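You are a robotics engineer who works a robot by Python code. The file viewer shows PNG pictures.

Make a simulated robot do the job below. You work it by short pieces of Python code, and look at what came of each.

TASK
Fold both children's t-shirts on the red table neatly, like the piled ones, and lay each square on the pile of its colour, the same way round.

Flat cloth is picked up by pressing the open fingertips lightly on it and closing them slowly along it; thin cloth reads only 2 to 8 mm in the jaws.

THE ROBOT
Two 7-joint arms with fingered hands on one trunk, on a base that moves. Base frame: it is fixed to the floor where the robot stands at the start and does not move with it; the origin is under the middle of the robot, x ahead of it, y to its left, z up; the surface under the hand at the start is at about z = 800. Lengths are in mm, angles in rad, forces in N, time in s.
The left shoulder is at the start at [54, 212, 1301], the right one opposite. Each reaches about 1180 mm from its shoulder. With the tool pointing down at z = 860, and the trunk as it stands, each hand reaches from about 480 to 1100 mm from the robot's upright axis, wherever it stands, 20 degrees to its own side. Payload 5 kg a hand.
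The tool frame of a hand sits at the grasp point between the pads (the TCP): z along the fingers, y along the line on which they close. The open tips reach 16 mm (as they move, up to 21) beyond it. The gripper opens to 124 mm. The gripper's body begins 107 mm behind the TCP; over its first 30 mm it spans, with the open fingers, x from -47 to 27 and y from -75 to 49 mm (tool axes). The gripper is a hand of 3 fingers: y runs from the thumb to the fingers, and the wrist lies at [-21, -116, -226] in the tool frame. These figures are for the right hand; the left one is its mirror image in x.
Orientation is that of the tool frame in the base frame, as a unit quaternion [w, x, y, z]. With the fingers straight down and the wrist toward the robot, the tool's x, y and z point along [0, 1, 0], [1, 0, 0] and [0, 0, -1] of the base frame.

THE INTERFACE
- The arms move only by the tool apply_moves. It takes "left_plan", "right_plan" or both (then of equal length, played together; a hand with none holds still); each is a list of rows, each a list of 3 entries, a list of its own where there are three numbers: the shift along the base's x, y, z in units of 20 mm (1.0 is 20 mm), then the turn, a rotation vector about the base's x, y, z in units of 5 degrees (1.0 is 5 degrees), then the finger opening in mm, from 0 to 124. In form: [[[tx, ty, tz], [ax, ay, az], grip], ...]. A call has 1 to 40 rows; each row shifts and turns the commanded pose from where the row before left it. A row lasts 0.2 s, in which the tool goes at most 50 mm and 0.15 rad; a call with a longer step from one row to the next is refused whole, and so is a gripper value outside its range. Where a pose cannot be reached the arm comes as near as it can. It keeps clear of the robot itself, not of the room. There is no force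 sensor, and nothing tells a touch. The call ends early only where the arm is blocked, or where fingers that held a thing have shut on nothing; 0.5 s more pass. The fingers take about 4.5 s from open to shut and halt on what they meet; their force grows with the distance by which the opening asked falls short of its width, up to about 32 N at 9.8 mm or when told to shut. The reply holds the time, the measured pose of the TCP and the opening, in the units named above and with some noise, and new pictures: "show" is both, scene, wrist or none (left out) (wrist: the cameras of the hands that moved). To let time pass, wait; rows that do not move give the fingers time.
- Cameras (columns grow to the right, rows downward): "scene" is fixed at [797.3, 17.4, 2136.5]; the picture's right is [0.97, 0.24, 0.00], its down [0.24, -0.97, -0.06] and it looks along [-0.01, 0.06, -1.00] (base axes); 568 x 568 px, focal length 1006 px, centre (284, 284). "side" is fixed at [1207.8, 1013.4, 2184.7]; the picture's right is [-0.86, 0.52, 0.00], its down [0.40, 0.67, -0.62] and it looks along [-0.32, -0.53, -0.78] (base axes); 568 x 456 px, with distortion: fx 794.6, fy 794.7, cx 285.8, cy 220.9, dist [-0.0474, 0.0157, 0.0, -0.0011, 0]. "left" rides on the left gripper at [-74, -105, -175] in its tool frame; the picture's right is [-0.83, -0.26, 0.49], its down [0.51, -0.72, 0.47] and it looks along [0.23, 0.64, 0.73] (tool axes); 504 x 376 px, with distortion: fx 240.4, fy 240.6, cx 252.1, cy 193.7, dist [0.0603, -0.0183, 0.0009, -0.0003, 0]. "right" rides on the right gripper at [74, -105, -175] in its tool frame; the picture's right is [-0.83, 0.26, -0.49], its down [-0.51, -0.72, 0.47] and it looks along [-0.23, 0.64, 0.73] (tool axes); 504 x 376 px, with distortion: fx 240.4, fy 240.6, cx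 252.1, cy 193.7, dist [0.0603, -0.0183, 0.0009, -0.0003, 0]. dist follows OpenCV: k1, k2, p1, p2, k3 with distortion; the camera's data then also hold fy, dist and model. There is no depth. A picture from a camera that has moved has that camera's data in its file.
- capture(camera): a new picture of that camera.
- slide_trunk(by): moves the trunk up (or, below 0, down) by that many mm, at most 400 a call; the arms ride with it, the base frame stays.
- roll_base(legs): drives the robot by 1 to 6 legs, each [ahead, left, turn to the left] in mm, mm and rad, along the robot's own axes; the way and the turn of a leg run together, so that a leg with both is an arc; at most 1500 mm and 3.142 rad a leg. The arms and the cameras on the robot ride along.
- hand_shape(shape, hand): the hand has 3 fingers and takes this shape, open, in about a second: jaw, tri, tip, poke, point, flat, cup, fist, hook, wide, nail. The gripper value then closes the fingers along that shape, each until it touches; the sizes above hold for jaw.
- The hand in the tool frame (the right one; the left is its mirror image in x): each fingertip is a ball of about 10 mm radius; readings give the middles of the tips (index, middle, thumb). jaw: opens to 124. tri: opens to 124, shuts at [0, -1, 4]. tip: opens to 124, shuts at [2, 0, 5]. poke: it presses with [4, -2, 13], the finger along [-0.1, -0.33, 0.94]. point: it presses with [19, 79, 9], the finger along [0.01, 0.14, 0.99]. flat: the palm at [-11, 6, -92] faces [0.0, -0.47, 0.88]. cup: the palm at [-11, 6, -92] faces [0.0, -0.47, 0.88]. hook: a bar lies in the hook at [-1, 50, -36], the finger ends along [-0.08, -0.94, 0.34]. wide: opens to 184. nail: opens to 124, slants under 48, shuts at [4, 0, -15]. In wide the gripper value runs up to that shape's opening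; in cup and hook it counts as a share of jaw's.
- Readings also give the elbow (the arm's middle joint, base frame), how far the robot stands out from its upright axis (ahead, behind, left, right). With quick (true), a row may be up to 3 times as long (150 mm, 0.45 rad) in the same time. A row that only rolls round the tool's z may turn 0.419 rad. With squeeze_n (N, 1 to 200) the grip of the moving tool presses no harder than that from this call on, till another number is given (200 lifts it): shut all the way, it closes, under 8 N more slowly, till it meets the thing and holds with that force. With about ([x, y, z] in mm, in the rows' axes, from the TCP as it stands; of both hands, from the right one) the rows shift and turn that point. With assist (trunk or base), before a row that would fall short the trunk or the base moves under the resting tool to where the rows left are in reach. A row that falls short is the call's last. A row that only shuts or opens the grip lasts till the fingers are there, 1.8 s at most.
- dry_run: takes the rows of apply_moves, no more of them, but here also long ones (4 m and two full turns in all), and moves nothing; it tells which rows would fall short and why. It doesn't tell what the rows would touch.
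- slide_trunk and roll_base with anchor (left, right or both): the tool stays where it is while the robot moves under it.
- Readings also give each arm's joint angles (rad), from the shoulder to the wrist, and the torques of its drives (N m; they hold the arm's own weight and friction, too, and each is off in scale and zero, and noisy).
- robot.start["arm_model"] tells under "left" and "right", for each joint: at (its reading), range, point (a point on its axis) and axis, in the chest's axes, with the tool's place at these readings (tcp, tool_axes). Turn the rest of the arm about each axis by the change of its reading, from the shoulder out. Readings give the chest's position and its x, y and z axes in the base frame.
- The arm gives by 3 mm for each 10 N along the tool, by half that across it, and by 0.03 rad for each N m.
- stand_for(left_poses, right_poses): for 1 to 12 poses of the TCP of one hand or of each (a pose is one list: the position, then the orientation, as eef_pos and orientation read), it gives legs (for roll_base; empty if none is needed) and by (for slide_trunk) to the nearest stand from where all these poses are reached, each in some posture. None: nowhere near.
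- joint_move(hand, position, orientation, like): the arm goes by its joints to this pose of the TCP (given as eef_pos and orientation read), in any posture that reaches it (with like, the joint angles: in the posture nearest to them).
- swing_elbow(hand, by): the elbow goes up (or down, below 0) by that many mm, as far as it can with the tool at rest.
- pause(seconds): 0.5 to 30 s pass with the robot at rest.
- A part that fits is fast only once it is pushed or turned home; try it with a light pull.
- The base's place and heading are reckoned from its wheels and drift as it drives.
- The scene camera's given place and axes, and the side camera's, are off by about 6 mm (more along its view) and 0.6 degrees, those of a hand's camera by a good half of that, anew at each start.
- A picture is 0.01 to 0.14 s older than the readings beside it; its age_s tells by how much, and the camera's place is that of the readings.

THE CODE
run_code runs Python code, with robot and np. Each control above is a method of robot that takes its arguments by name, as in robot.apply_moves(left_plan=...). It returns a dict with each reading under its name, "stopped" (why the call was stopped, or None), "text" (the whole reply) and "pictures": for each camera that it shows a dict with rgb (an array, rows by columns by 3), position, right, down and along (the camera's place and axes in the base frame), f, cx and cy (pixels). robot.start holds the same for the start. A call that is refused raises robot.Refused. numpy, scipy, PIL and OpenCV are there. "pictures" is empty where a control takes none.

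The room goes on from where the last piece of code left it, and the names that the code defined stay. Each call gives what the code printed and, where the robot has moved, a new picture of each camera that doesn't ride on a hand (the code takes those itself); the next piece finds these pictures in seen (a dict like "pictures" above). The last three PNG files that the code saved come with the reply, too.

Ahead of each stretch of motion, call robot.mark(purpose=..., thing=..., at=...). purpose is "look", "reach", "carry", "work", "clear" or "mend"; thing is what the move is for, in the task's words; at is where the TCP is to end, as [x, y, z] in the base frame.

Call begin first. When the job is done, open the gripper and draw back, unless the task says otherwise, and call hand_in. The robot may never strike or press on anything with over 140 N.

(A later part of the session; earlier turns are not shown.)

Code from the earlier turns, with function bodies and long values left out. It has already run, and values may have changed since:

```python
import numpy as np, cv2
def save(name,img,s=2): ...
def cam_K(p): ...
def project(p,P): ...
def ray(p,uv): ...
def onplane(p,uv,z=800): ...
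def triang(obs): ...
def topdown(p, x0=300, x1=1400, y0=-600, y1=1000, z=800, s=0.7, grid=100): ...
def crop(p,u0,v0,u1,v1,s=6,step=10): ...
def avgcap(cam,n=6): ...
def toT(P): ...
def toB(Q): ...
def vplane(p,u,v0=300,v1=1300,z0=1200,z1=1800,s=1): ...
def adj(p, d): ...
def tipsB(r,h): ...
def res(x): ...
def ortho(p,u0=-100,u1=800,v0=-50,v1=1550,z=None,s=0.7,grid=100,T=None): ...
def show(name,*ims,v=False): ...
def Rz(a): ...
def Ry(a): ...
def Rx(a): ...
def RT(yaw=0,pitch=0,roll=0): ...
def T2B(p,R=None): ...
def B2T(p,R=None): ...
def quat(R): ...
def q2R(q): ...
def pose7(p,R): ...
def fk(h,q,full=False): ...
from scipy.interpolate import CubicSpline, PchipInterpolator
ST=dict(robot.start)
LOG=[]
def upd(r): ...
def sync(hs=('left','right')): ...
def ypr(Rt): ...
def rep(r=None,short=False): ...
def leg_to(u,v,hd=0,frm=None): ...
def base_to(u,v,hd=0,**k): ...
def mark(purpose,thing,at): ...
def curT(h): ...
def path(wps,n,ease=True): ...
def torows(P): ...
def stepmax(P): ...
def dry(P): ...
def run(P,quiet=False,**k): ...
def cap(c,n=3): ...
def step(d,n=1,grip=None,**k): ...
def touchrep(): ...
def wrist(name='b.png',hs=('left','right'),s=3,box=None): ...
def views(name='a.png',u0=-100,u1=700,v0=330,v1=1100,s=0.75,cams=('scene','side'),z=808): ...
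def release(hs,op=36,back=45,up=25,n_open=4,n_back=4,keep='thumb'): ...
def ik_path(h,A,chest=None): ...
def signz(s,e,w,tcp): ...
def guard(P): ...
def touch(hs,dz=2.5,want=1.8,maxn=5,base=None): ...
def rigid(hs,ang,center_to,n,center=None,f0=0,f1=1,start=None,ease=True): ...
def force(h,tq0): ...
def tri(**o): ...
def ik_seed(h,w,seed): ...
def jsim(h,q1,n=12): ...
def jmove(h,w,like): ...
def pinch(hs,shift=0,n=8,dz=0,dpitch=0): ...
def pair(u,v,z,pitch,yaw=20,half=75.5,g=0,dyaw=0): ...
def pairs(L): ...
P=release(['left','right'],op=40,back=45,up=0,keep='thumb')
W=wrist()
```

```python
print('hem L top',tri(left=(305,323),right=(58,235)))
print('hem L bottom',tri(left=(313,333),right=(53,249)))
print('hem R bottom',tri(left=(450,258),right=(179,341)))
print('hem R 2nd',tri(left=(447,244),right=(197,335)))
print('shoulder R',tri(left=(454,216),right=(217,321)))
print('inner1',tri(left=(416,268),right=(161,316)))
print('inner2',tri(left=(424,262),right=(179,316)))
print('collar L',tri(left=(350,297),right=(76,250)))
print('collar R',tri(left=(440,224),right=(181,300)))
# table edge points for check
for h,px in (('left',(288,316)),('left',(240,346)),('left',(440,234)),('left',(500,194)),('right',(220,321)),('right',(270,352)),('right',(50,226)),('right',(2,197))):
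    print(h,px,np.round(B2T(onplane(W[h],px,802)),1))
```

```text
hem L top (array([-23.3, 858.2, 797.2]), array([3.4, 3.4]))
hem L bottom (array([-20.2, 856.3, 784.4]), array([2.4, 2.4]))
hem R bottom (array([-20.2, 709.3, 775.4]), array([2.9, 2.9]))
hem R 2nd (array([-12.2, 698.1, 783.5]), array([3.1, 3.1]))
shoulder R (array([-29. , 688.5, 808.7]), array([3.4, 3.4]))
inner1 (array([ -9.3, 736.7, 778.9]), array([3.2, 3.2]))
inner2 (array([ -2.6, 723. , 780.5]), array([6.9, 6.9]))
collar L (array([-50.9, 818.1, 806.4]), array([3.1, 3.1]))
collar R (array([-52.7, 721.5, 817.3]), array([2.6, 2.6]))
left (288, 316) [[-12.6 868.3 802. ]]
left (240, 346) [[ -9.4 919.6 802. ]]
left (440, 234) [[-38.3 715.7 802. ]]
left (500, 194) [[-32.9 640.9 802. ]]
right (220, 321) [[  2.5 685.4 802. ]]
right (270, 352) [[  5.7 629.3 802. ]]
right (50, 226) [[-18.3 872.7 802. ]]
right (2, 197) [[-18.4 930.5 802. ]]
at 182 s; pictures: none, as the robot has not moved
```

```python
def overlay(p,lines,s=2,box=None):
    box=box or (0,0,p['rgb'].shape[1],p['rgb'].shape[0])
    im=crop(p,*box,s=s,step=0)
    for L,col in lines:
        pts=np.array([np.ravel(project(p,T2B(np.array(x,float)))) for x in L])
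        for q in pts:
            if np.all(np.isfinite(q)) and abs(q[0])<2000 and abs(q[1])<2000:
                cv2.circle(im,(int((q[0]-box[0]+.5)*s),int((q[1]-box[1]+.5)*s)),1,col,-1)
    return im
def seg(a,b,n=40): return [np.array(a)+(np.array(b)-np.array(a))*t for t in np.linspace(0,1,n)]
LN=[(seg((0,500,802),(0,1100,802),60),(255,255,0)),(seg((0,500,762),(0,1100,762),60),(0,255,255)),(seg((189,300,802),(189,1300,802),60),(255,255,255)),(seg((760,0,802),(760,1500,802),60),(255,0,255))]
show('a.png',overlay(W['left'],LN,3,(0,130,504,376)),overlay(W['right'],LN,3,(0,130,504,376)),v=True)
for j in robot.start['arm_model']['left']['joints'] if 'joints' in robot.start['arm_model']['left'] else []: print(j['range'])
```

```text
at 182 s; pictures: a.png
```

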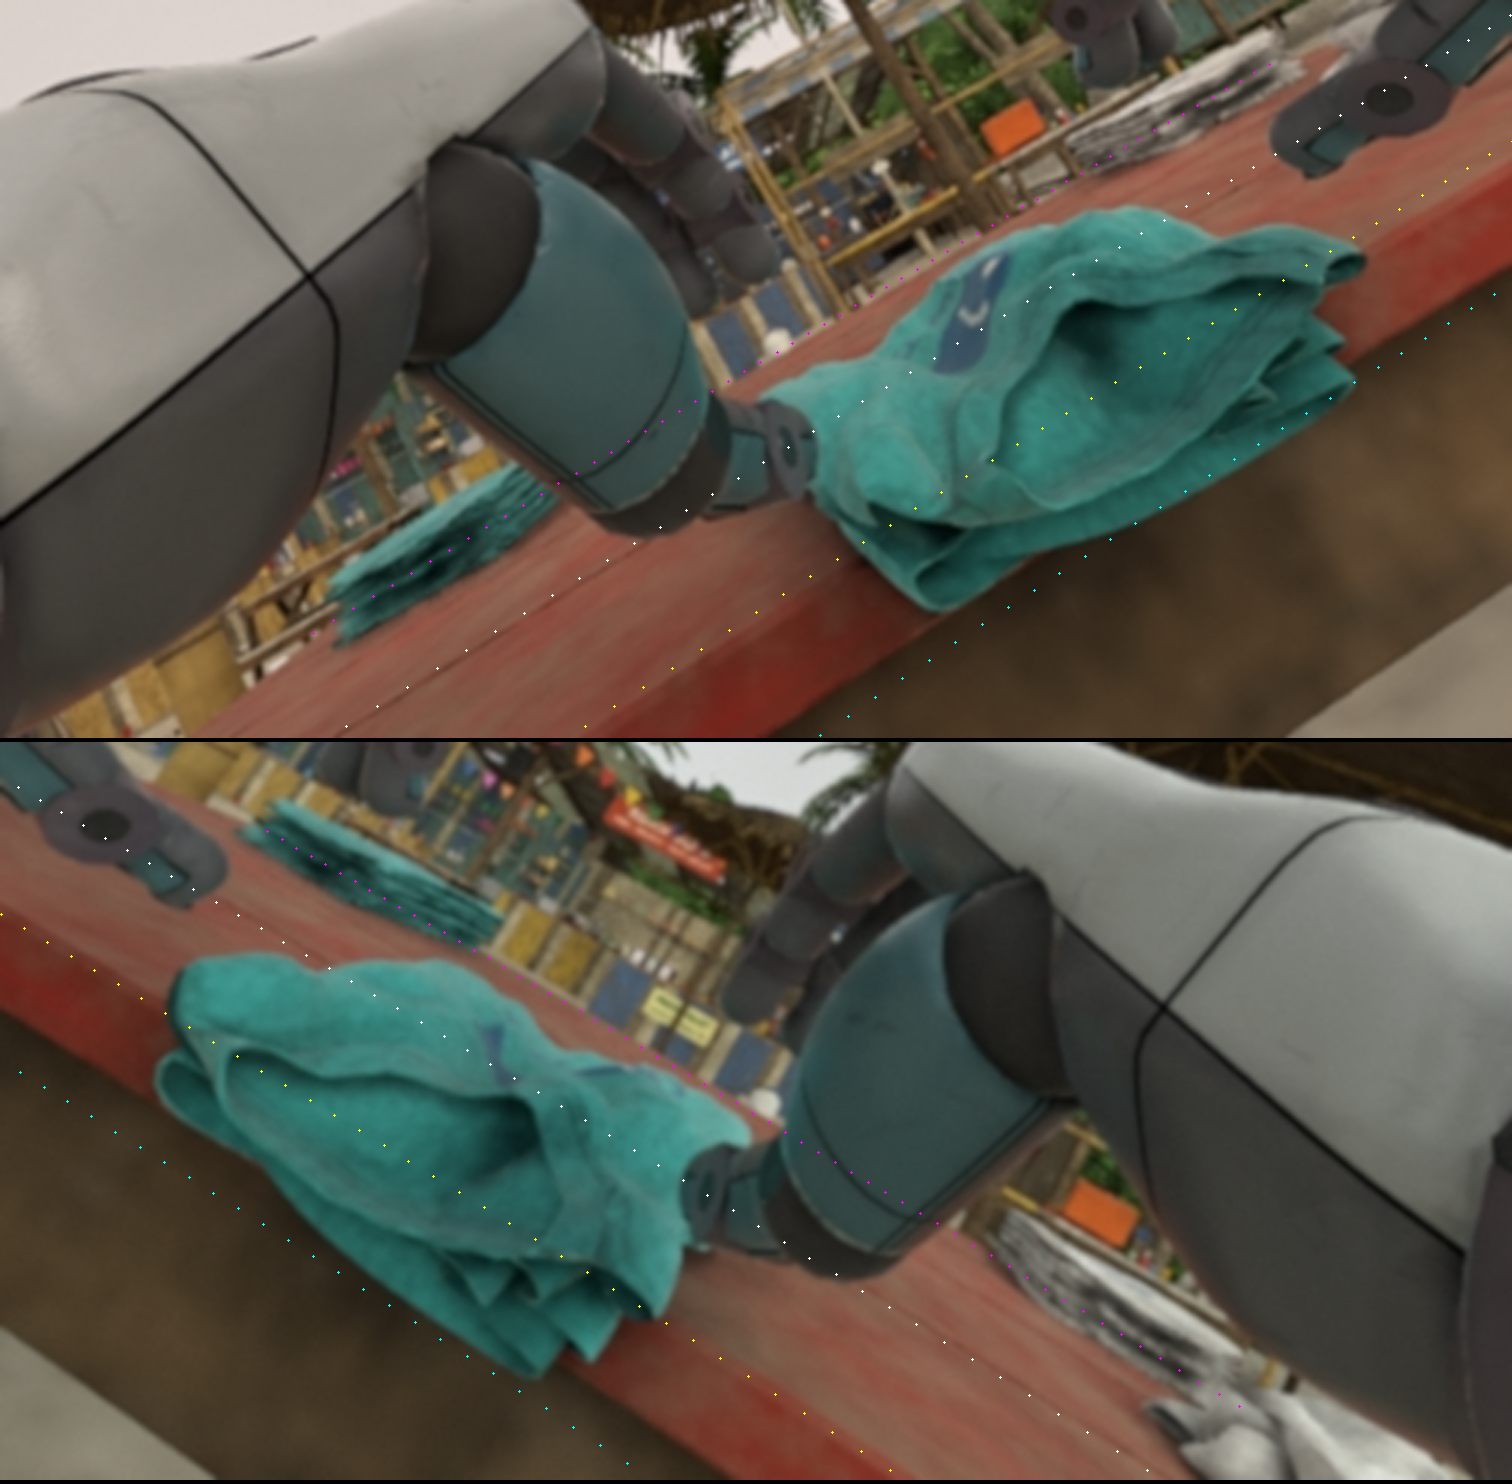

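```python
T=sorted([(l['left_opening'],l['left_fingertips']) for l in LOG if 'left_fingertips' in l]+[(l['right_opening'],l['right_fingertips']) for l in LOG if 'right_fingertips' in l],key=lambda x:x[0])
last=-10
for o,t in T:
    if o-last>8: print(o,t); last=o
print(ST['stands out'],ST['trunk travel left (down, up)'])
def tipc(g): return g/2+10.0
def by_finger(f,yaw,pitch,g):
    "pose whose mean fingertip centre is at f (table frame)"
    R=RT(yaw,pitch,0); p=np.array(f,float)-R@np.array([0,tipc(g),4.8]); return [*p,yaw,pitch,0,g]
def by_thumb(t,yaw,pitch,g):
    R=RT(yaw,pitch,0); p=np.array(t,float)-R@np.array([0,-tipc(g)-1,3.6]); return [*p,yaw,pitch,0,g]
def tips(h,w):
    R=RT(*w[3:6]);g=w[6];s=1 if h=='right' else -1
    return np.round([np.array(w[:3])+R@np.array(x) for x in ([8.5*s,tipc(g),4.5],[-16*s,tipc(g),5],[0,-tipc(g)-1,3.6])],1)
def simq(P,every=3):
    for h,A in P.items():
        o=ik_path(h,A)
        for i in list(range(0,len(A),every))+[len(A)-1]:
            print(h[0],i,np.round(A[i]),'q',np.round(o[i][3],2),'el',np.round(o[i][1]),'e%.0f'%o[i][4])
for yaw in (28,40):
    wp={}
    for h,s,vv in (('left',1,838),('right',-1,722)):
        y=-s*yaw
        wp[h]=[[-95,vv+s*50,850,-s*24,56,0,60],by_finger((-35,vv+s*25,865),y,58,100),by_finger((22,vv,845),y,60,104),by_finger((22,vv,816),y,60,104),by_finger((5,vv,816),y,60,104),by_finger((5,vv,817),y,72,62),by_finger((-4,vv,822),y,62,0)]
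    P=path(wp,36); simq(P,5)
```

```text
0.0 [[-7.2, -0.2, 2.0], [16.3, 12.0, 4.2], [7.0, 3.4, -2.0]]
11.7 [[-8.3, 15.0, 4.6], [15.3, 15.5, 5.1], [0.3, -16.6, 2.9]]
29.9 [[-8.2, 25.4, 4.8], [16.3, 24.6, 4.9], [0.5, -26.4, 3.3]]
39.0 [[9.1, 28.8, 5.4], [-15.7, 29.6, 4.6], [0.1, -31.0, 4.1]]
47.7 [[-9.0, 33.7, 4.7], [15.4, 34.0, 5.0], [0.3, -34.9, 3.6]]
65.8 [[-7.4, 42.2, 5.5], [14.4, 42.0, 3.8], [1.8, -44.0, 4.5]]
79.2 [[-7.9, 47.6, 4.8], [15.0, 48.6, 3.2], [0.0, -49.9, 3.6]]
109.8 [[8.9, 63.9, 5.0], [-14.7, 65.8, 5.8], [0.2, -66.4, 4.6]]
123.7 [[-8.9, 70.7, 3.1], [15.9, 70.8, 5.1], [0.2, -71.7, 1.7]]
[600.0, 260.0, 430.0, 460.0] [-489.0, 74.0]
l 0 [-40. 868. 881. -20.  56.  -0.  40.] q [-0.02  0.32 -0.26  2.22 -0.22 -0.14  0.4 ] el [-677. 1143.  866.] e0
l 5 [-90. 886. 861. -23.  56.  -0.  51.] q [-0.15  0.38 -0.22  2.24 -0.21 -0.02  0.42] el [-725. 1170.  895.] e0
l 10 [-77. 883. 825. -27.  57.   0.  92.] q [-0.09  0.44 -0.26  2.12 -0.18  0.11  0.44] el [-696. 1194.  893.] e0
l 15 [-26. 862. 804. -28.  59.   0. 103.] q [ 0.04  0.39 -0.31  1.98 -0.19  0.16  0.44] el [-645. 1172.  867.] e0
l 20 [ -9. 855. 767. -28.  60.   0. 104.] q [ 0.08  0.35 -0.32  1.86 -0.2   0.24  0.42] el [-629. 1151.  856.] e0
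l 25 [-19. 852. 769. -28.  65.   0.  92.] q [ 0.06  0.3  -0.29  1.82 -0.2   0.37  0.39] el [-642. 1130.  852.] e0
l 30 [-10. 845. 787. -28.  71.   0.  47.] q [ 0.08  0.26 -0.27  1.78 -0.2   0.48  0.37] el [-634. 1111.  845.] e0
l 35 [-12. 842. 815. -28.  62.   0.   0.] q [ 0.08  0.34 -0.32  1.96 -0.2   0.18  0.43] el [-633. 1151.  856.] e0
l 35 [-12. 842. 815. -28.  62.   0.   0.] q [ 0.08  0.34 -0.32  1.96 -0.2   0.18  0.43] el [-633. 1151.  856.] e0
r 0 [-40. 692. 881.  20.  56.   0.  40.] q [-0.02  0.37 -0.25  2.23 -0.35 -0.14  0.58] el [-675.  411.  873.] e0
r 5 [-90. 674. 861.  23.  56.   0.  51.] q [-0.16  0.41 -0.2   2.24 -0.35 -0.01  0.59] el [-726.  394.  901.] e0
r 10 [-77. 677. 825.  27.  57.   0.  92.] q [-0.1   0.44 -0.22  2.12 -0.33  0.13  0.61] el [-700.  378.  897.] e0
r 15 [-26. 698. 804.  28.  59.   0. 103.] q [ 0.03  0.39 -0.27  1.98 -0.34  0.18  0.6 ] el [-650.  403.  869.] e0
r 20 [ -9. 705. 767.  28.  60.   0. 104.] q [ 0.07  0.34 -0.27  1.86 -0.35  0.26  0.58] el [-636.  427.  856.] e0
r 25 [-19. 708. 769.  28.  65.   0.  92.] q [ 0.04  0.28 -0.23  1.82 -0.35  0.4   0.53] el [-650.  454.  852.] e0
r 30 [-10. 715. 787.  28.  71.   0.  47.] q [ 0.06  0.22 -0.21  1.78 -0.33  0.51  0.5 ] el [-643.  477.  844.] e0
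r 35 [-12. 718. 815.  28.  62.   0.   0.] q [ 0.06  0.34 -0.28  1.96 -0.35  0.2   0.59] el [-639.  424.  858.] e0
r 35 [-12. 718. 815.  28.  62.   0.   0.] q [ 0.06  0.34 -0.28  1.96 -0.35  0.2   0.59] el [-639.  424.  858.] e0
l 0 [-40. 868. 881. -20.  56.  -0.  41.] q [-0.02  0.32 -0.26  2.22 -0.22 -0.14  0.4 ] el [-677. 1142.  865.] e0
l 5 [-92. 887. 856. -23.  56.  -0.  55.] q [-0.15  0.38 -0.22  2.23 -0.21 -0.01  0.42] el [-726. 1170.  895.] e0
l 10 [-85. 888. 833. -33.  57.   0.  83.] q [-0.06  0.57 -0.29  2.13 -0.14  0.13  0.5 ] el [-673. 1248.  914.] e0
l 15 [-51. 883. 812. -40.  58.   0. 101.] q [ 0.1   0.65 -0.4   1.99 -0.11  0.26  0.56] el [-607. 1279.  918.] e0
l 20 [ -5. 861. 789. -40.  60.   0. 104.] q [ 0.22  0.58 -0.46  1.85 -0.13  0.3   0.56] el [-565. 1248.  892.] e0
l 25 [-19. 859. 766. -40.  62.   0.  99.] q [ 0.18  0.53 -0.44  1.79 -0.13  0.4   0.52] el [-582. 1230.  883.] e0
l 30 [ -8. 848. 784. -40.  72.   0.  52.] q [ 0.19  0.45 -0.41  1.72 -0.12  0.58  0.48] el [-578. 1195.  865.] e0
l 35 [-11. 844. 815. -40.  62.   0.  -0.] q [ 0.2   0.56 -0.45  1.9  -0.13  0.28  0.55] el [-571. 1240.  888.] e0
l 35 [-11. 844. 815. -40.  62.   0.  -0.] q [ 0.2   0.56 -0.45  1.9  -0.13  0.28  0.55] el [-571. 1240.  888.] e0
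r 0 [-40. 692. 881.  20.  56.   0.  41.] q [-0.02  0.37 -0.25  2.22 -0.35 -0.13  0.58] el [-675.  412.  873.] e0
r 5 [-92. 673. 856.  23.  56.   0.  55.] q [-0.16  0.41 -0.2   2.23 -0.35  0.01  0.59] el [-728.  394.  901.] e0
r 10 [-85. 672. 833.  33.  57.   0.  83.] q [-0.08  0.57 -0.25  2.13 -0.29  0.15  0.66] el [-680.  326.  918.] e0
r 15 [-51. 677. 812.  40.  58.   0. 101.] q [ 0.07  0.64 -0.34  1.98 -0.27  0.29  0.72] el [-618.  301.  917.] e0
r 20 [ -5. 699. 789.  40.  60.   0. 104.] q [ 0.19  0.56 -0.4   1.85 -0.28  0.33  0.71] el [-576.  332.  890.] e0
r 25 [-19. 701. 766.  40.  62.   0.  99.] q [ 0.15  0.51 -0.37  1.79 -0.28  0.43  0.66] el [-594.  354.  880.] e0
r 30 [ -8. 712. 784.  40.  72.   0.  52.] q [ 0.17  0.41 -0.33  1.71 -0.26  0.61  0.61] el [-591.  395.  861.] e0
r 35 [-11. 716. 815.  40.  62.   0.  -0.] q [ 0.18  0.55 -0.39  1.9  -0.29  0.31  0.7 ] el [-582.  340.  887.] e0
r 35 [-11. 716. 815.  40.  62.   0.  -0.] q [ 0.18  0.55 -0.39  1.9  -0.29  0.31  0.7 ] el [-582.  340.  887.] e0
at 182 s; pictures: none, as the robot has not moved
```

```python
wp={}
VV={'left':839,'right':719}
for h,s in (('left',1),('right',-1)):
    y=-s*27;vv=VV[h]
    wp[h]=[[-62,vv+s*42,856,-s*23,57,0,66],by_finger((-28,vv+s*18,868),y,58,98),by_finger((16,vv+s*2,850),y,60,104),by_finger((22,vv,826),y,60,104)]
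P=path(wp,14)
for h in P:
    for w in P[h]: print(h[0],np.round(w),tips(h,w).tolist())
dry(P);guard(P)
```

```text
l [-39. 869. 880. -20.  56.  -0.  41.] [[-22.5, 853.4, 903.4], [-13.7, 876.3, 903.1], [-53.0, 873.7, 852.1]]
l [-47. 873. 876. -21.  56.  -0.  46.] [[-29.1, 857.4, 901.1], [-20.1, 880.2, 900.8], [-61.7, 878.8, 845.8]]
l [-57. 878. 868. -22.  57.  -0.  54.] [[-37.2, 861.6, 896.6], [-27.8, 884.2, 896.3], [-73.3, 885.0, 834.2]]
l [-62. 881. 858. -23.  57.  -0.  64.] [[-40.5, 862.8, 891.0], [-30.7, 885.2, 890.7], [-80.6, 888.8, 820.5]]
l [-62. 880. 846. -24.  57.   0.  76.] [[-38.2, 860.1, 884.1], [-27.8, 882.3, 883.9], [-83.1, 889.6, 803.3]]
l [-61. 877. 832. -26.  58.   0.  90.] [[-34.8, 854.5, 875.7], [-23.6, 876.3, 875.4], [-85.0, 888.6, 782.6]]
l [-59. 873. 820. -27.  58.   0.  98.] [[-32.0, 849.5, 868.0], [-20.5, 871.1, 867.8], [-85.1, 886.0, 767.5]]
l [-52. 869. 814. -27.  59.   0. 101.] [[-24.4, 845.2, 863.1], [-12.9, 866.8, 862.8], [-77.8, 881.9, 759.8]]
l [-38. 864. 809. -27.  59.   0. 102.] [[-10.3, 840.2, 859.7], [1.2, 861.9, 859.5], [-63.4, 876.8, 754.1]]
l [-23. 859. 805. -27.  60.   0. 104.] [[4.0, 835.9, 855.8], [15.5, 857.5, 855.5], [-48.7, 872.3, 748.5]]
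l [-15. 857. 798. -27.  60.   0. 104.] [[12.5, 833.4, 849.1], [24.0, 855.0, 848.9], [-40.1, 869.7, 741.3]]
l [-11. 855. 787. -27.  60.   0. 104.] [[16.3, 832.0, 838.0], [27.8, 853.7, 837.7], [-36.2, 868.3, 730.1]]
l [-10. 855. 778. -27.  60.   0. 104.] [[17.7, 831.6, 829.2], [29.2, 853.2, 828.9], [-34.8, 867.9, 721.4]]
l [ -9. 855. 775. -27.  60.   0. 104.] [[17.9, 831.5, 826.2], [29.4, 853.2, 825.9], [-34.6, 867.8, 718.3]]
r [-39. 691. 880.  20.  56.   0.  41.] [[-22.5, 706.3, 903.4], [-13.7, 683.5, 903.1], [-53.0, 686.1, 852.1]]
r [-47. 686. 876.  21.  56.   0.  46.] [[-29.1, 701.8, 901.1], [-20.1, 679.0, 900.8], [-61.7, 680.4, 845.8]]
r [-57. 680. 868.  22.  57.   0.  54.] [[-37.2, 696.9, 896.6], [-27.8, 674.3, 896.3], [-73.3, 673.4, 834.2]]
r [-62. 677. 858.  23.  57.   0.  64.] [[-40.5, 695.2, 891.0], [-30.7, 672.8, 890.7], [-80.6, 669.2, 820.5]]
r [-62. 678. 846.  24.  57.   0.  76.] [[-38.2, 697.9, 884.1], [-27.8, 675.7, 883.9], [-83.1, 668.4, 803.3]]
r [-61. 681. 832.  26.  58.   0.  90.] [[-34.8, 703.5, 875.7], [-23.6, 681.7, 875.4], [-85.0, 669.4, 782.6]]
r [-59. 685. 820.  27.  58.   0.  98.] [[-32.0, 708.5, 868.0], [-20.5, 686.9, 867.8], [-85.1, 672.0, 767.5]]
r [-52. 689. 814.  27.  59.   0. 101.] [[-24.4, 712.8, 863.1], [-12.9, 691.2, 862.8], [-77.8, 676.1, 759.8]]
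r [-38. 694. 809.  27.  59.   0. 102.] [[-10.3, 717.8, 859.7], [1.2, 696.1, 859.5], [-63.4, 681.2, 754.1]]
r [-23. 699. 805.  27.  60.   0. 104.] [[4.0, 722.1, 855.8], [15.5, 700.5, 855.5], [-48.7, 685.7, 748.5]]
r [-15. 701. 798.  27.  60.   0. 104.] [[12.5, 724.6, 849.1], [24.0, 703.0, 848.9], [-40.1, 688.3, 741.3]]
r [-11. 703. 787.  27.  60.   0. 104.] [[16.3, 726.0, 838.0], [27.8, 704.3, 837.7], [-36.2, 689.7, 730.1]]
r [-10. 703. 778.  27.  60.   0. 104.] [[17.7, 726.4, 829.2], [29.2, 704.8, 828.9], [-34.8, 690.1, 721.4]]
r [ -9. 703. 775.  27.  60.   0. 104.] [[17.9, 726.5, 826.2], [29.4, 704.8, 825.9], [-34.6, 690.2, 718.3]]
step [15.923  0.033]
every row is in reach
 guard left top under sign 939 elbow end [-634. 1146.  855.] min elbow z 855 ik err 0
 guard right top under sign 939 elbow end [-640.  430.  857.] min elbow z 857 ik err 0
at 182 s; pictures: scene, side
```

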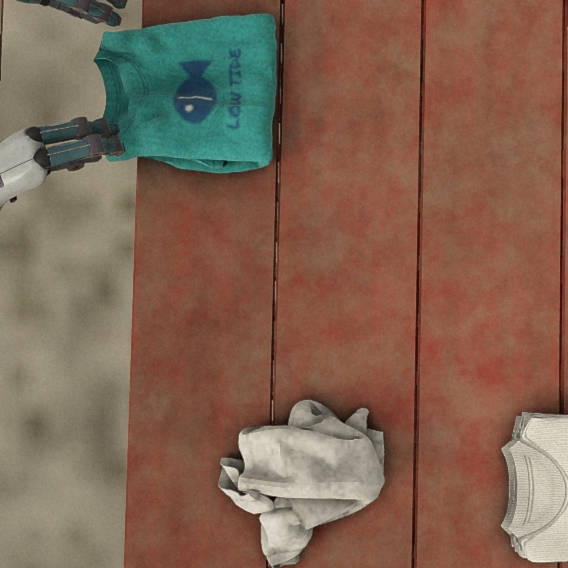

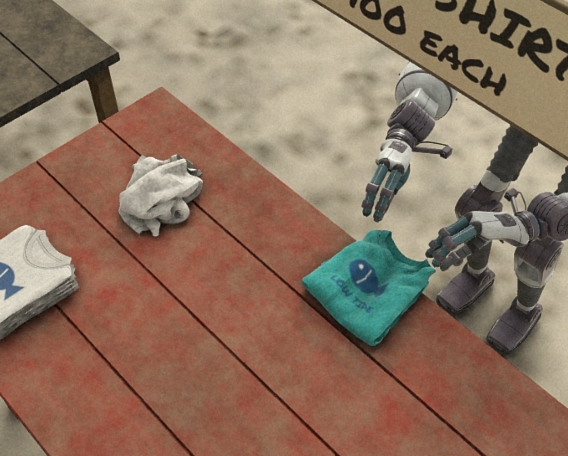

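```python
for h,s in (('left',1),('right',-1)):
    wp[h][-1]=by_finger((23,VV[h],824),-s*27,60,104)
P=path(wp,17)
mark('reach','teal t-shirt',[-9,779,773])
r=run(P);touchrep()
tq0={h:np.array(ST[h+'_joint torques']) for h in ('left','right')}
V=views(u0=-150,u1=300,v0=600,v1=960,s=2.0,z=820)
W={h:cap(h) for h in ('left','right')}
show('b.png',crop(W['left'],150,60,504,376,s=2.5,step=0),crop(W['right'],0,60,354,376,s=2.5,step=0))
```

```text
left [ -9.8 855.5 773.2] ypr [-27.1  60.    0.2] err [-1.4  0.6  0.5] open 105.8 elbow [-634. 1147.  855.] q [ 0.08  0.33 -0.31  1.88 -0.19  0.22  0.4 ]
right [ -8.3 703.  774.4] ypr [26.9 59.9 -0. ] err [ 0.  -0.1  1.7] open 105.0 elbow [-640.  432.  855.] q [ 0.06  0.32 -0.26  1.88 -0.38  0.24  0.6 ]
base [-585.2  786.9] 0.1 chest [-554.  788. 1308.] t 185.4
l cmd z 772.7 err [-1.4  0.6  0.5] op 105.8 tips [[-9.1, 61.7, 4.7], [16.7, 62.0, 4.6], [1.0, -62.5, 3.6]] tq [ 5.3  6.6  4.3 17.5  0.4  2.2  0.2]
r cmd z 772.7 err [ 0.  -0.1  1.7] op 105.0 tips [[8.3, 61.8, 5.1], [-15.7, 62.0, 5.0], [-0.6, -63.5, 4.3]] tq [ 6.5 10.2  3.5 23.1  0.1  0.8  0.3]
at 186 s; pictures: scene, side, a.png, b.png
```

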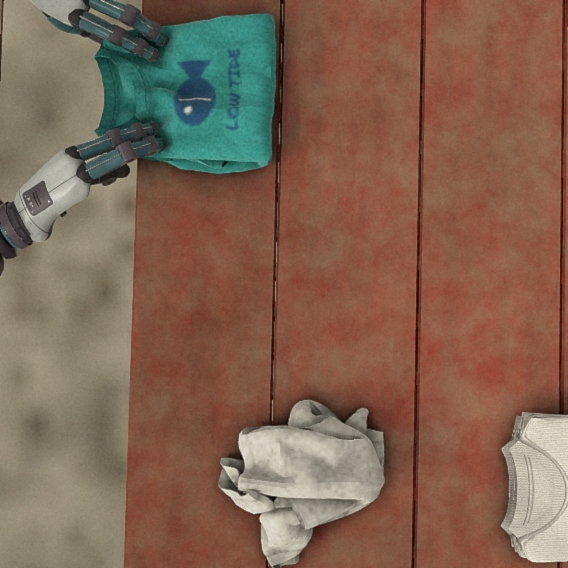

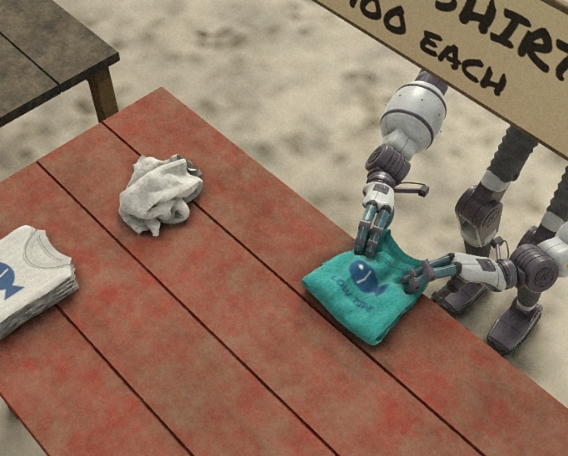

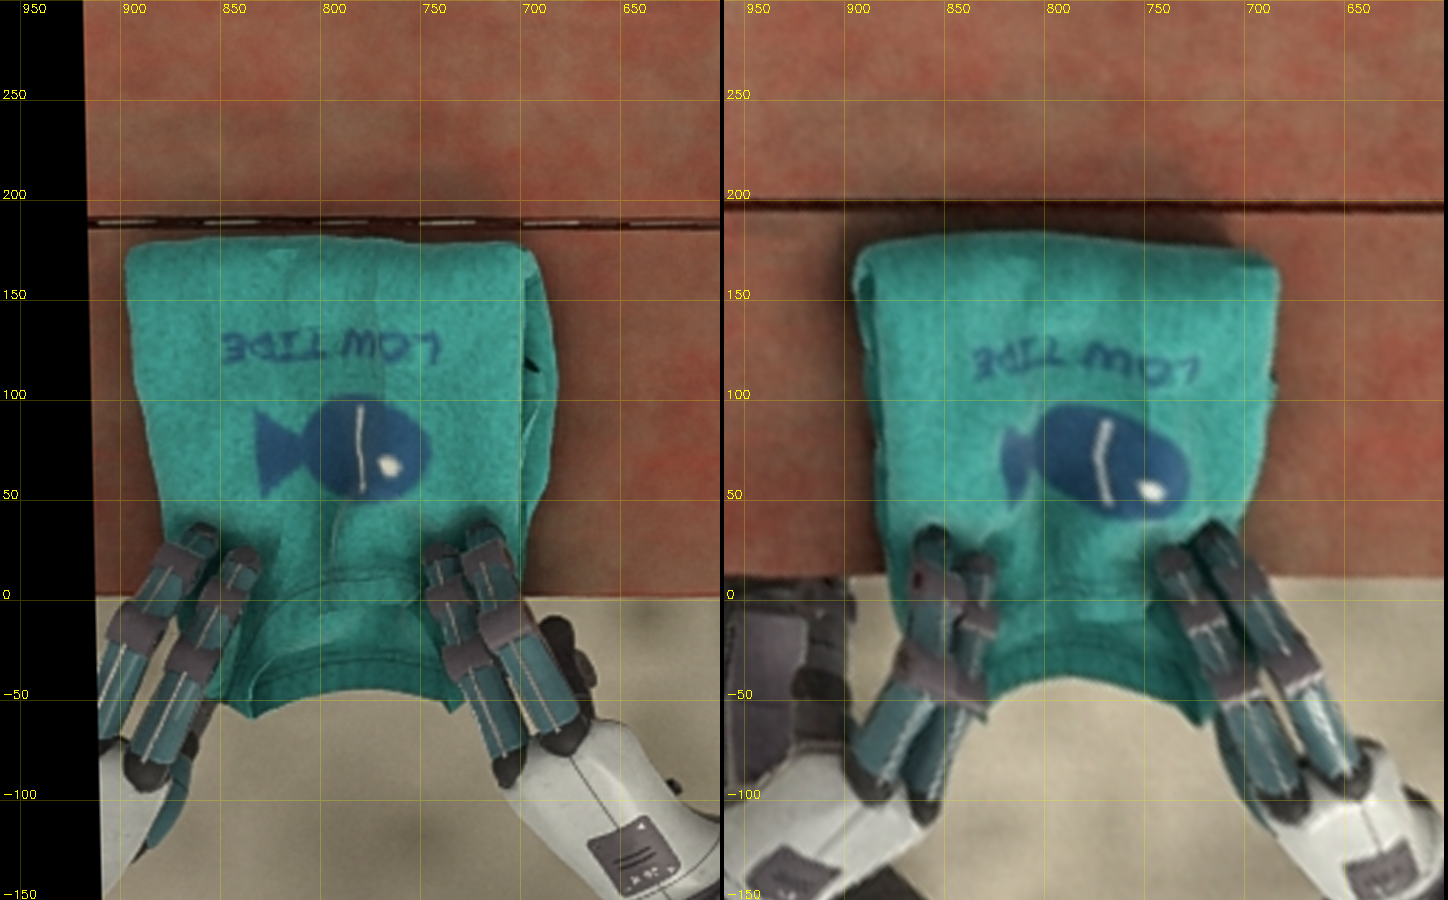

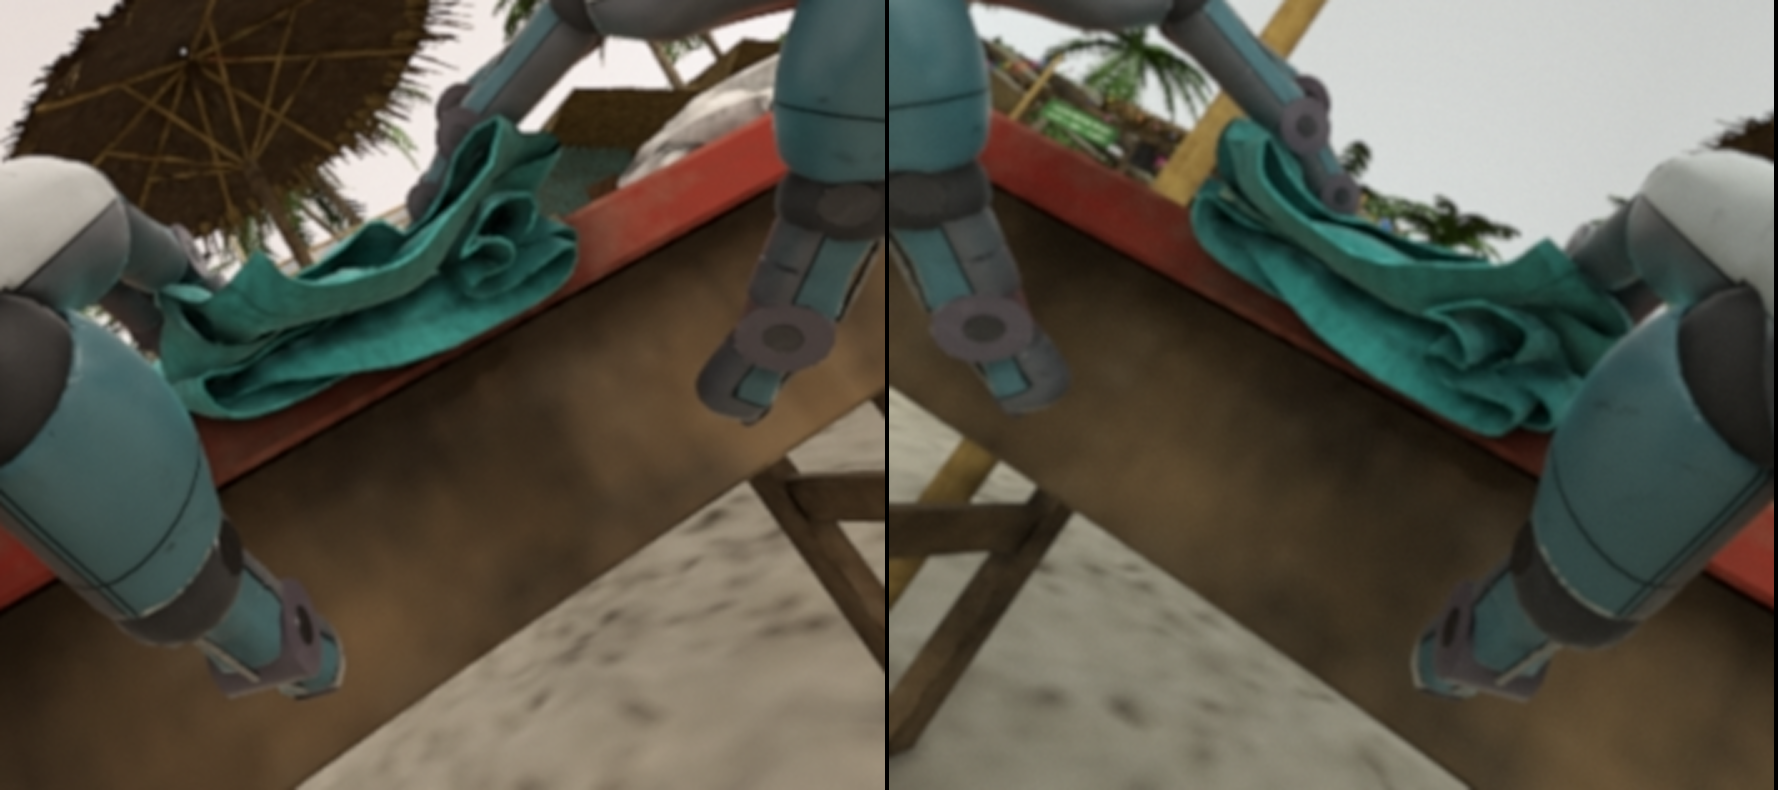

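```python
P={}
for h,s in (('left',1),('right',-1)):
    zz=813.5 if h=='left' else 815
    F=[(23,819),(23,zz),(23,zz),(20,zz),(15,zz),(10,zz),(6,zz),(5,zz)]
    P[h]=np.array([by_finger((u,VV[h],z),-s*27,60,104) for u,z in F])
mark('work','teal t-shirt',[-27,779,763])
r=run(P);touchrep()
V=views(u0=-150,u1=300,v0=600,v1=960,s=2.0,z=820)
W={h:cap(h) for h in ('left','right')}
show('b.png',crop(W['left'],170,70,460,280,s=3),crop(W['right'],44,70,334,280,s=3))
```

```text
left [-27.8 855.4 765.5] ypr [-26.9  60.4  -0. ] err [-1.5  0.5  3.3] open 106.1 elbow [-651. 1141.  858.] q [ 0.04  0.32 -0.3   1.88 -0.19  0.26  0.39]
right [-25.9 702.8 769.1] ypr [26.8 60.5  0.1] err [ 0.4 -0.2  5.4] open 105.1 elbow [-658.  440.  858.] q [ 0.02  0.31 -0.24  1.89 -0.38  0.27  0.58]
base [-585.2  786.9] 0.1 chest [-555.  788. 1308.] t 187.7
l cmd z 762.2 err [-1.5  0.5  3.3] op 106.1 tips [[-8.5, 62.0, 5.1], [16.7, 62.0, 4.6], [1.0, -62.5, 3.6]] tq [-0.2  7.2  2.4 12.2  0.  -0.  -0. ]
r cmd z 763.7 err [ 0.4 -0.2  5.4] op 105.1 tips [[8.0, 63.5, 5.2], [-15.7, 62.0, 5.0], [-0.6, -63.5, 4.3]] tq [-4.  10.4  1.  13.1 -0.5 -0.7 -0.1]
at 189 s; pictures: scene, side, a.png, b.png
```

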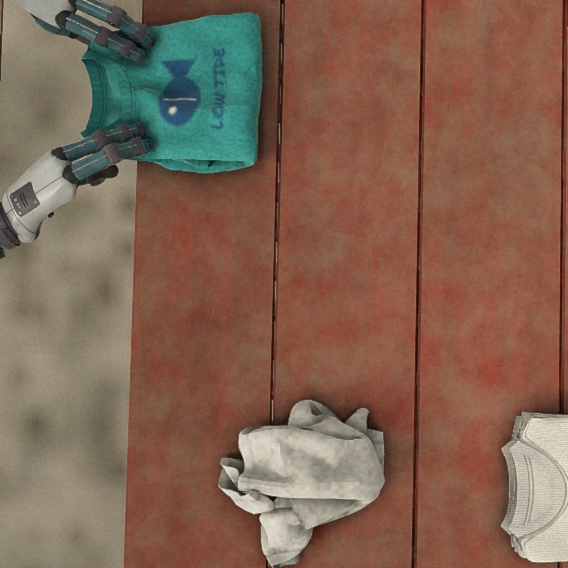

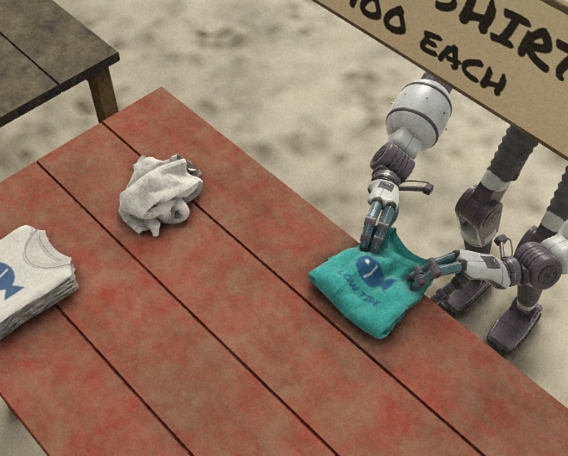

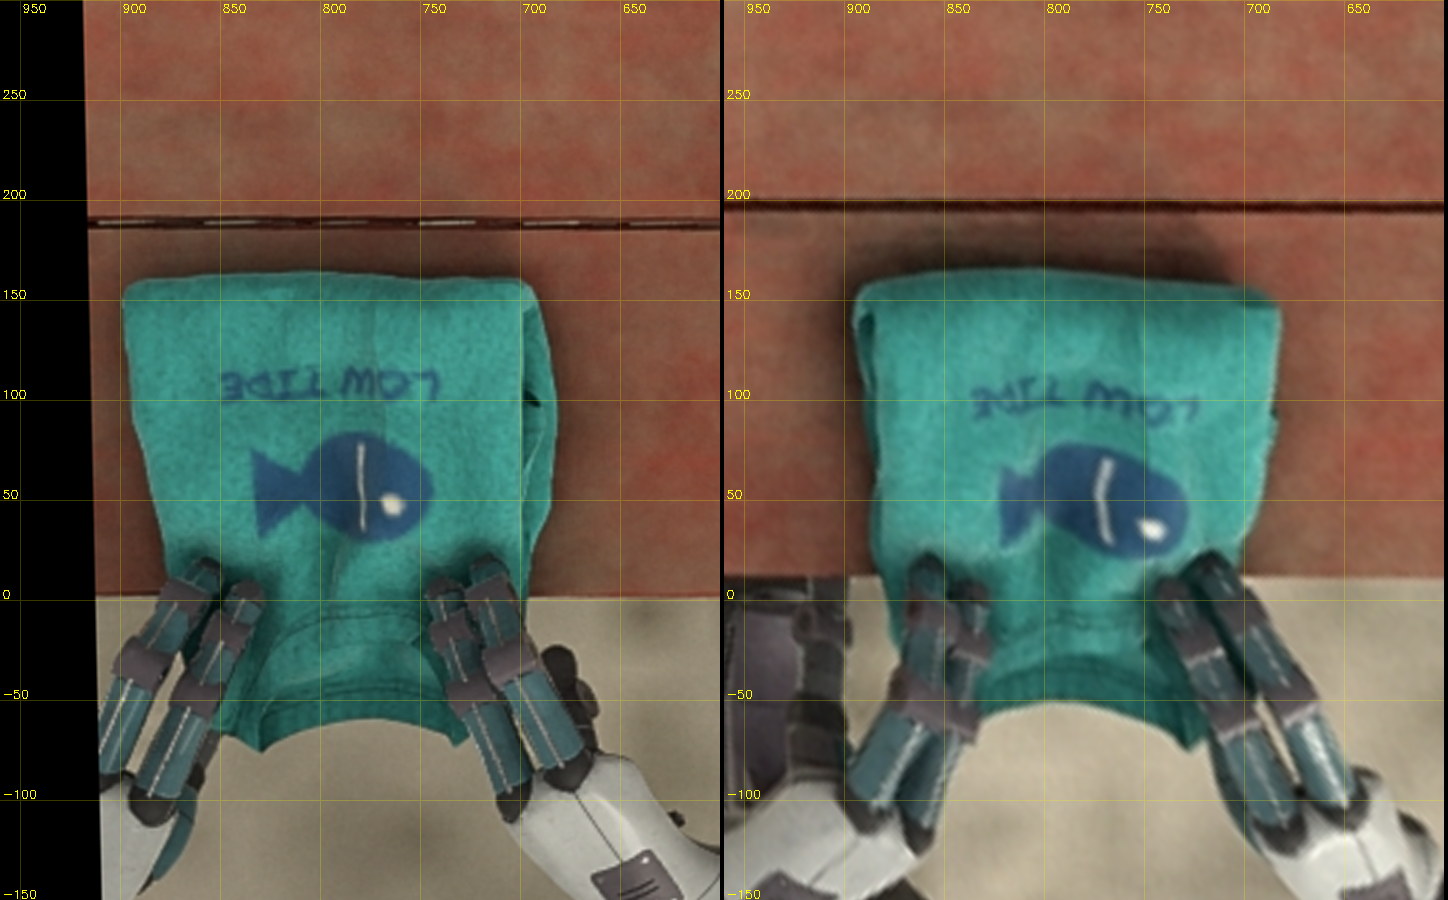

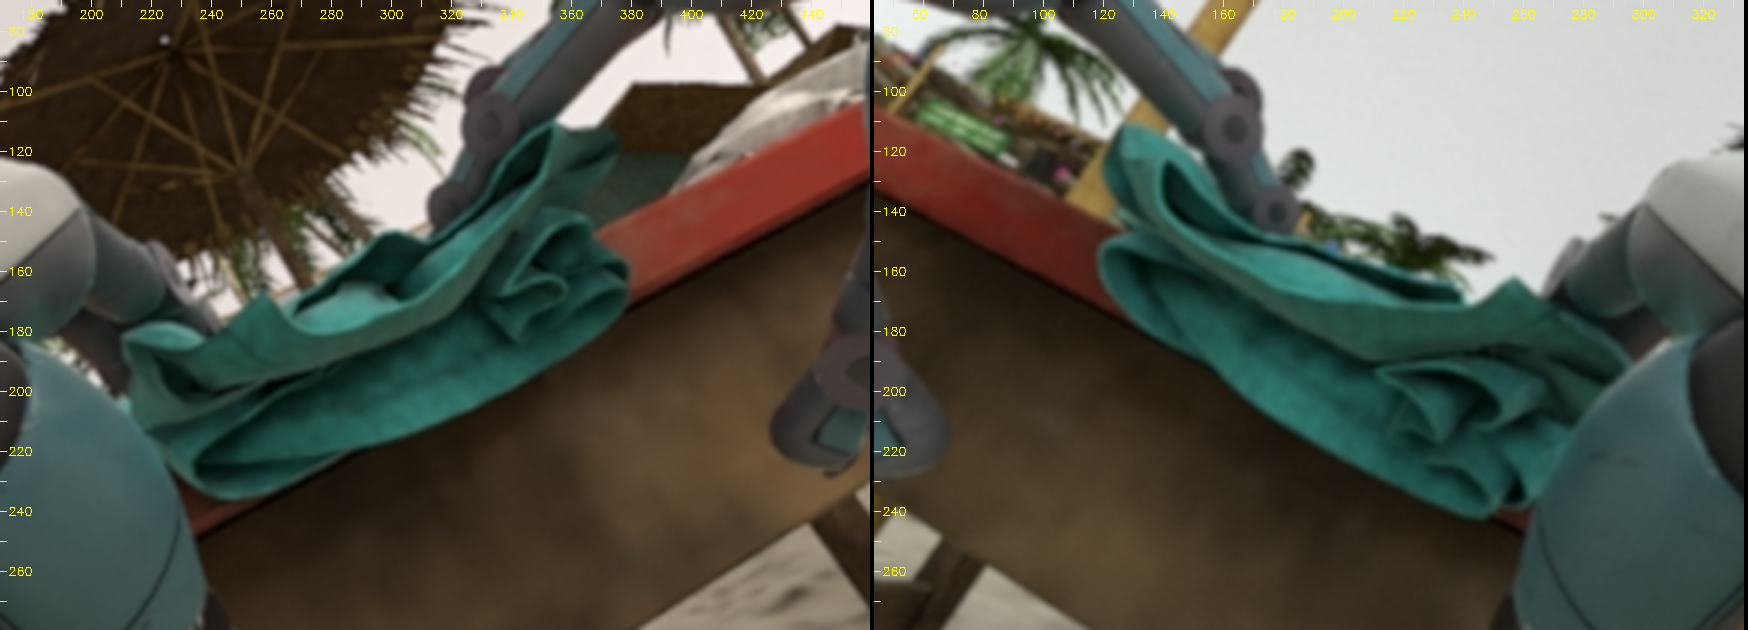

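```python
print('hem L fold',tri(left=(234,225),right=(121,155)))
print('hem L bottom',tri(left=(246,235),right=(125,173)))
print('hem R bottom',tri(left=(377,168),right=(247,241)))
print('hem R 2',tri(left=(378,159),right=(259,237)))
print('inner',tri(left=(341,183),right=(218,222)), tri(left=(358,166),right=(232,215)))
print('collar tips',tri(left=(258,168),right=(141,124)),tri(left=(354,110),right=(256,163)))
for h in ('left','right'): print(tips(h,curT(h)))
```

```text
hem L fold (array([-33.9, 860.2, 784.6]), array([2., 2.]))
hem L bottom (array([-23.3, 853.6, 772. ]), array([1.2, 1.2]))
hem R bottom (array([-32. , 707.9, 769.5]), array([1.1, 1.1]))
hem R 2 (array([-31.2, 700.4, 777.2]), array([1.3, 1.3]))
inner (array([-20.3, 742.7, 773. ]), array([0.6, 0.6])) (array([-38.6, 729.1, 781. ]), array([2.9, 2.9]))
collar tips (array([-71.8, 827.7, 811.2]), array([2.4, 2.4])) (array([-69.3, 724.3, 822.8]), array([2.6, 2.6]))
[[  0.9 831.5 813.6]
 [ 12.4 853.2 813.4]
 [-51.6 867.8 705.8]]
[[  0.9 726.5 815.2]
 [ 12.4 704.8 814.9]
 [-51.6 690.2 707.3]]
at 189 s; pictures: none, as the robot has not moved
```

```python
K=np.array([[104,5,0,60],[85,5,0.5,67],[66,5,1,73],[45,4,1.5,73],[25,2,2.5,68.5],[8,-1.5,5,62],[0,-3,8,60]])
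gs=np.linspace(104,0,22)[1:]
P={}
for h,s in (('left',1),('right',-1)):
    zz=814 if h=='left' else 816.5
    f=PchipInterpolator(-K[:,0],K[:,1:])
    A=[]
    for g in gs:
        u,dz,p=f(-g); A.append(by_finger((u,VV[h],zz+dz),-s*27,p,g))
    A+= [A[-1]]*2
    P[h]=np.array(A)
for w in P['right'][::2]: print(np.round(w),tips('right',w).tolist())
ok=dry(P)&guard(P)
if ok:
    mark('reach','teal t-shirt',[-12,779,816])
    r=run(P);touchrep()
    V=views(u0=-150,u1=300,v0=600,v1=960,s=2.0,z=820)
    W={h:cap(h) for h in ('left','right')}
    show('b.png',crop(W['left'],190,130,480,340,s=3),crop(W['right'],24,130,314,340,s=3))
```

```text
[-24. 704. 766.  27.  62.   0.  99.] [[0.9, 726.5, 816.8], [12.4, 704.8, 816.5], [-46.3, 692.9, 711.3]]
[-19. 707. 769.  27.  66.   0.  89.] [[0.9, 726.4, 817.0], [12.4, 704.8, 816.8], [-36.6, 697.8, 717.1]]
[-15. 709. 772.  27.  69.   0.  79.] [[0.9, 726.4, 817.3], [12.4, 704.8, 817.1], [-27.6, 702.4, 723.8]]
[-11. 711. 776.  27.  73.   0.  69.] [[0.9, 726.4, 817.5], [12.4, 704.8, 817.4], [-20.0, 706.3, 731.5]]
[-10. 712. 781.  27.  73.   0.  59.] [[0.7, 726.4, 817.7], [12.3, 704.8, 817.6], [-17.1, 707.8, 741.1]]
[ -9. 712. 786.  27.  73.   0.  50.] [[0.2, 726.4, 818.0], [11.7, 704.8, 817.8], [-15.1, 709.1, 750.8]]
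[ -8. 713. 791.  27.  72.   0.  40.] [[-0.5, 726.4, 818.3], [11.0, 704.8, 818.1], [-13.7, 710.2, 760.7]]
[ -9. 713. 797.  27.  70.   0.  30.] [[-1.5, 726.4, 818.8], [10.0, 704.8, 818.6], [-13.9, 710.6, 771.5]]
[-10. 713. 803.  27.  67.   0.  20.] [[-3.0, 726.4, 819.6], [8.5, 704.8, 819.4], [-14.3, 711.2, 782.5]]
[-11. 714. 810.  27.  63.   0.  10.] [[-5.2, 726.5, 821.2], [6.3, 704.8, 821.0], [-14.7, 712.1, 794.2]]
[-11. 715. 818.  27.  60.   0.   0.] [[-7.1, 726.5, 824.6], [4.4, 704.8, 824.4], [-13.3, 713.8, 806.9]]
[-11. 715. 818.  27.  60.   0.   0.] [[-7.1, 726.5, 824.6], [4.4, 704.8, 824.4], [-13.3, 713.8, 806.9]]
step [4.466 0.037]
every row is in reach
 guard left top under sign 874 elbow end [-633. 1152.  856.] min elbow z 842 ik err 0
 guard right top under sign 876 elbow end [-639.  419.  859.] min elbow z 841 ik err 0
left [-13.  842.6 817.6] ypr [-27.2  60.1   0.2] err [-1.8 -0.5  1.9] open 0.0 elbow [-635. 1151.  857.] q [ 0.07  0.35 -0.32  1.99 -0.22  0.12  0.44]
right [-11.2 714.  819.6] ypr [26.5 59.9  0.2] err [-0.  -0.9  1.4] open 26.6 elbow [-639.  419.  859.] q [ 0.06  0.36 -0.29  2.   -0.37  0.12  0.61]
base [-585.2  786.9] 0.1 chest [-554.  788. 1308.] t 194.8
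l cmd z 815.7 err [-1.8 -0.5  1.9] op 0.0 tips [[-7.8, 7.5, 6.4], [17.9, 5.7, 5.7], [0.1, -14.6, 3.8]] tq [ 3.3  7.8  3.6 14.2  0.2  0.8  0.1]
r cmd z 818.2 err [-0.  -0.9  1.4] op 26.6 tips [[7.9, 44.7, 7.0], [-16.2, 13.9, 7.2], [3.1, -5.6, 0.7]] tq [ 4.9  8.6  2.8 22.7  0.2  0.9  0.2]
at 196 s; pictures: scene, side, a.png, b.png
```

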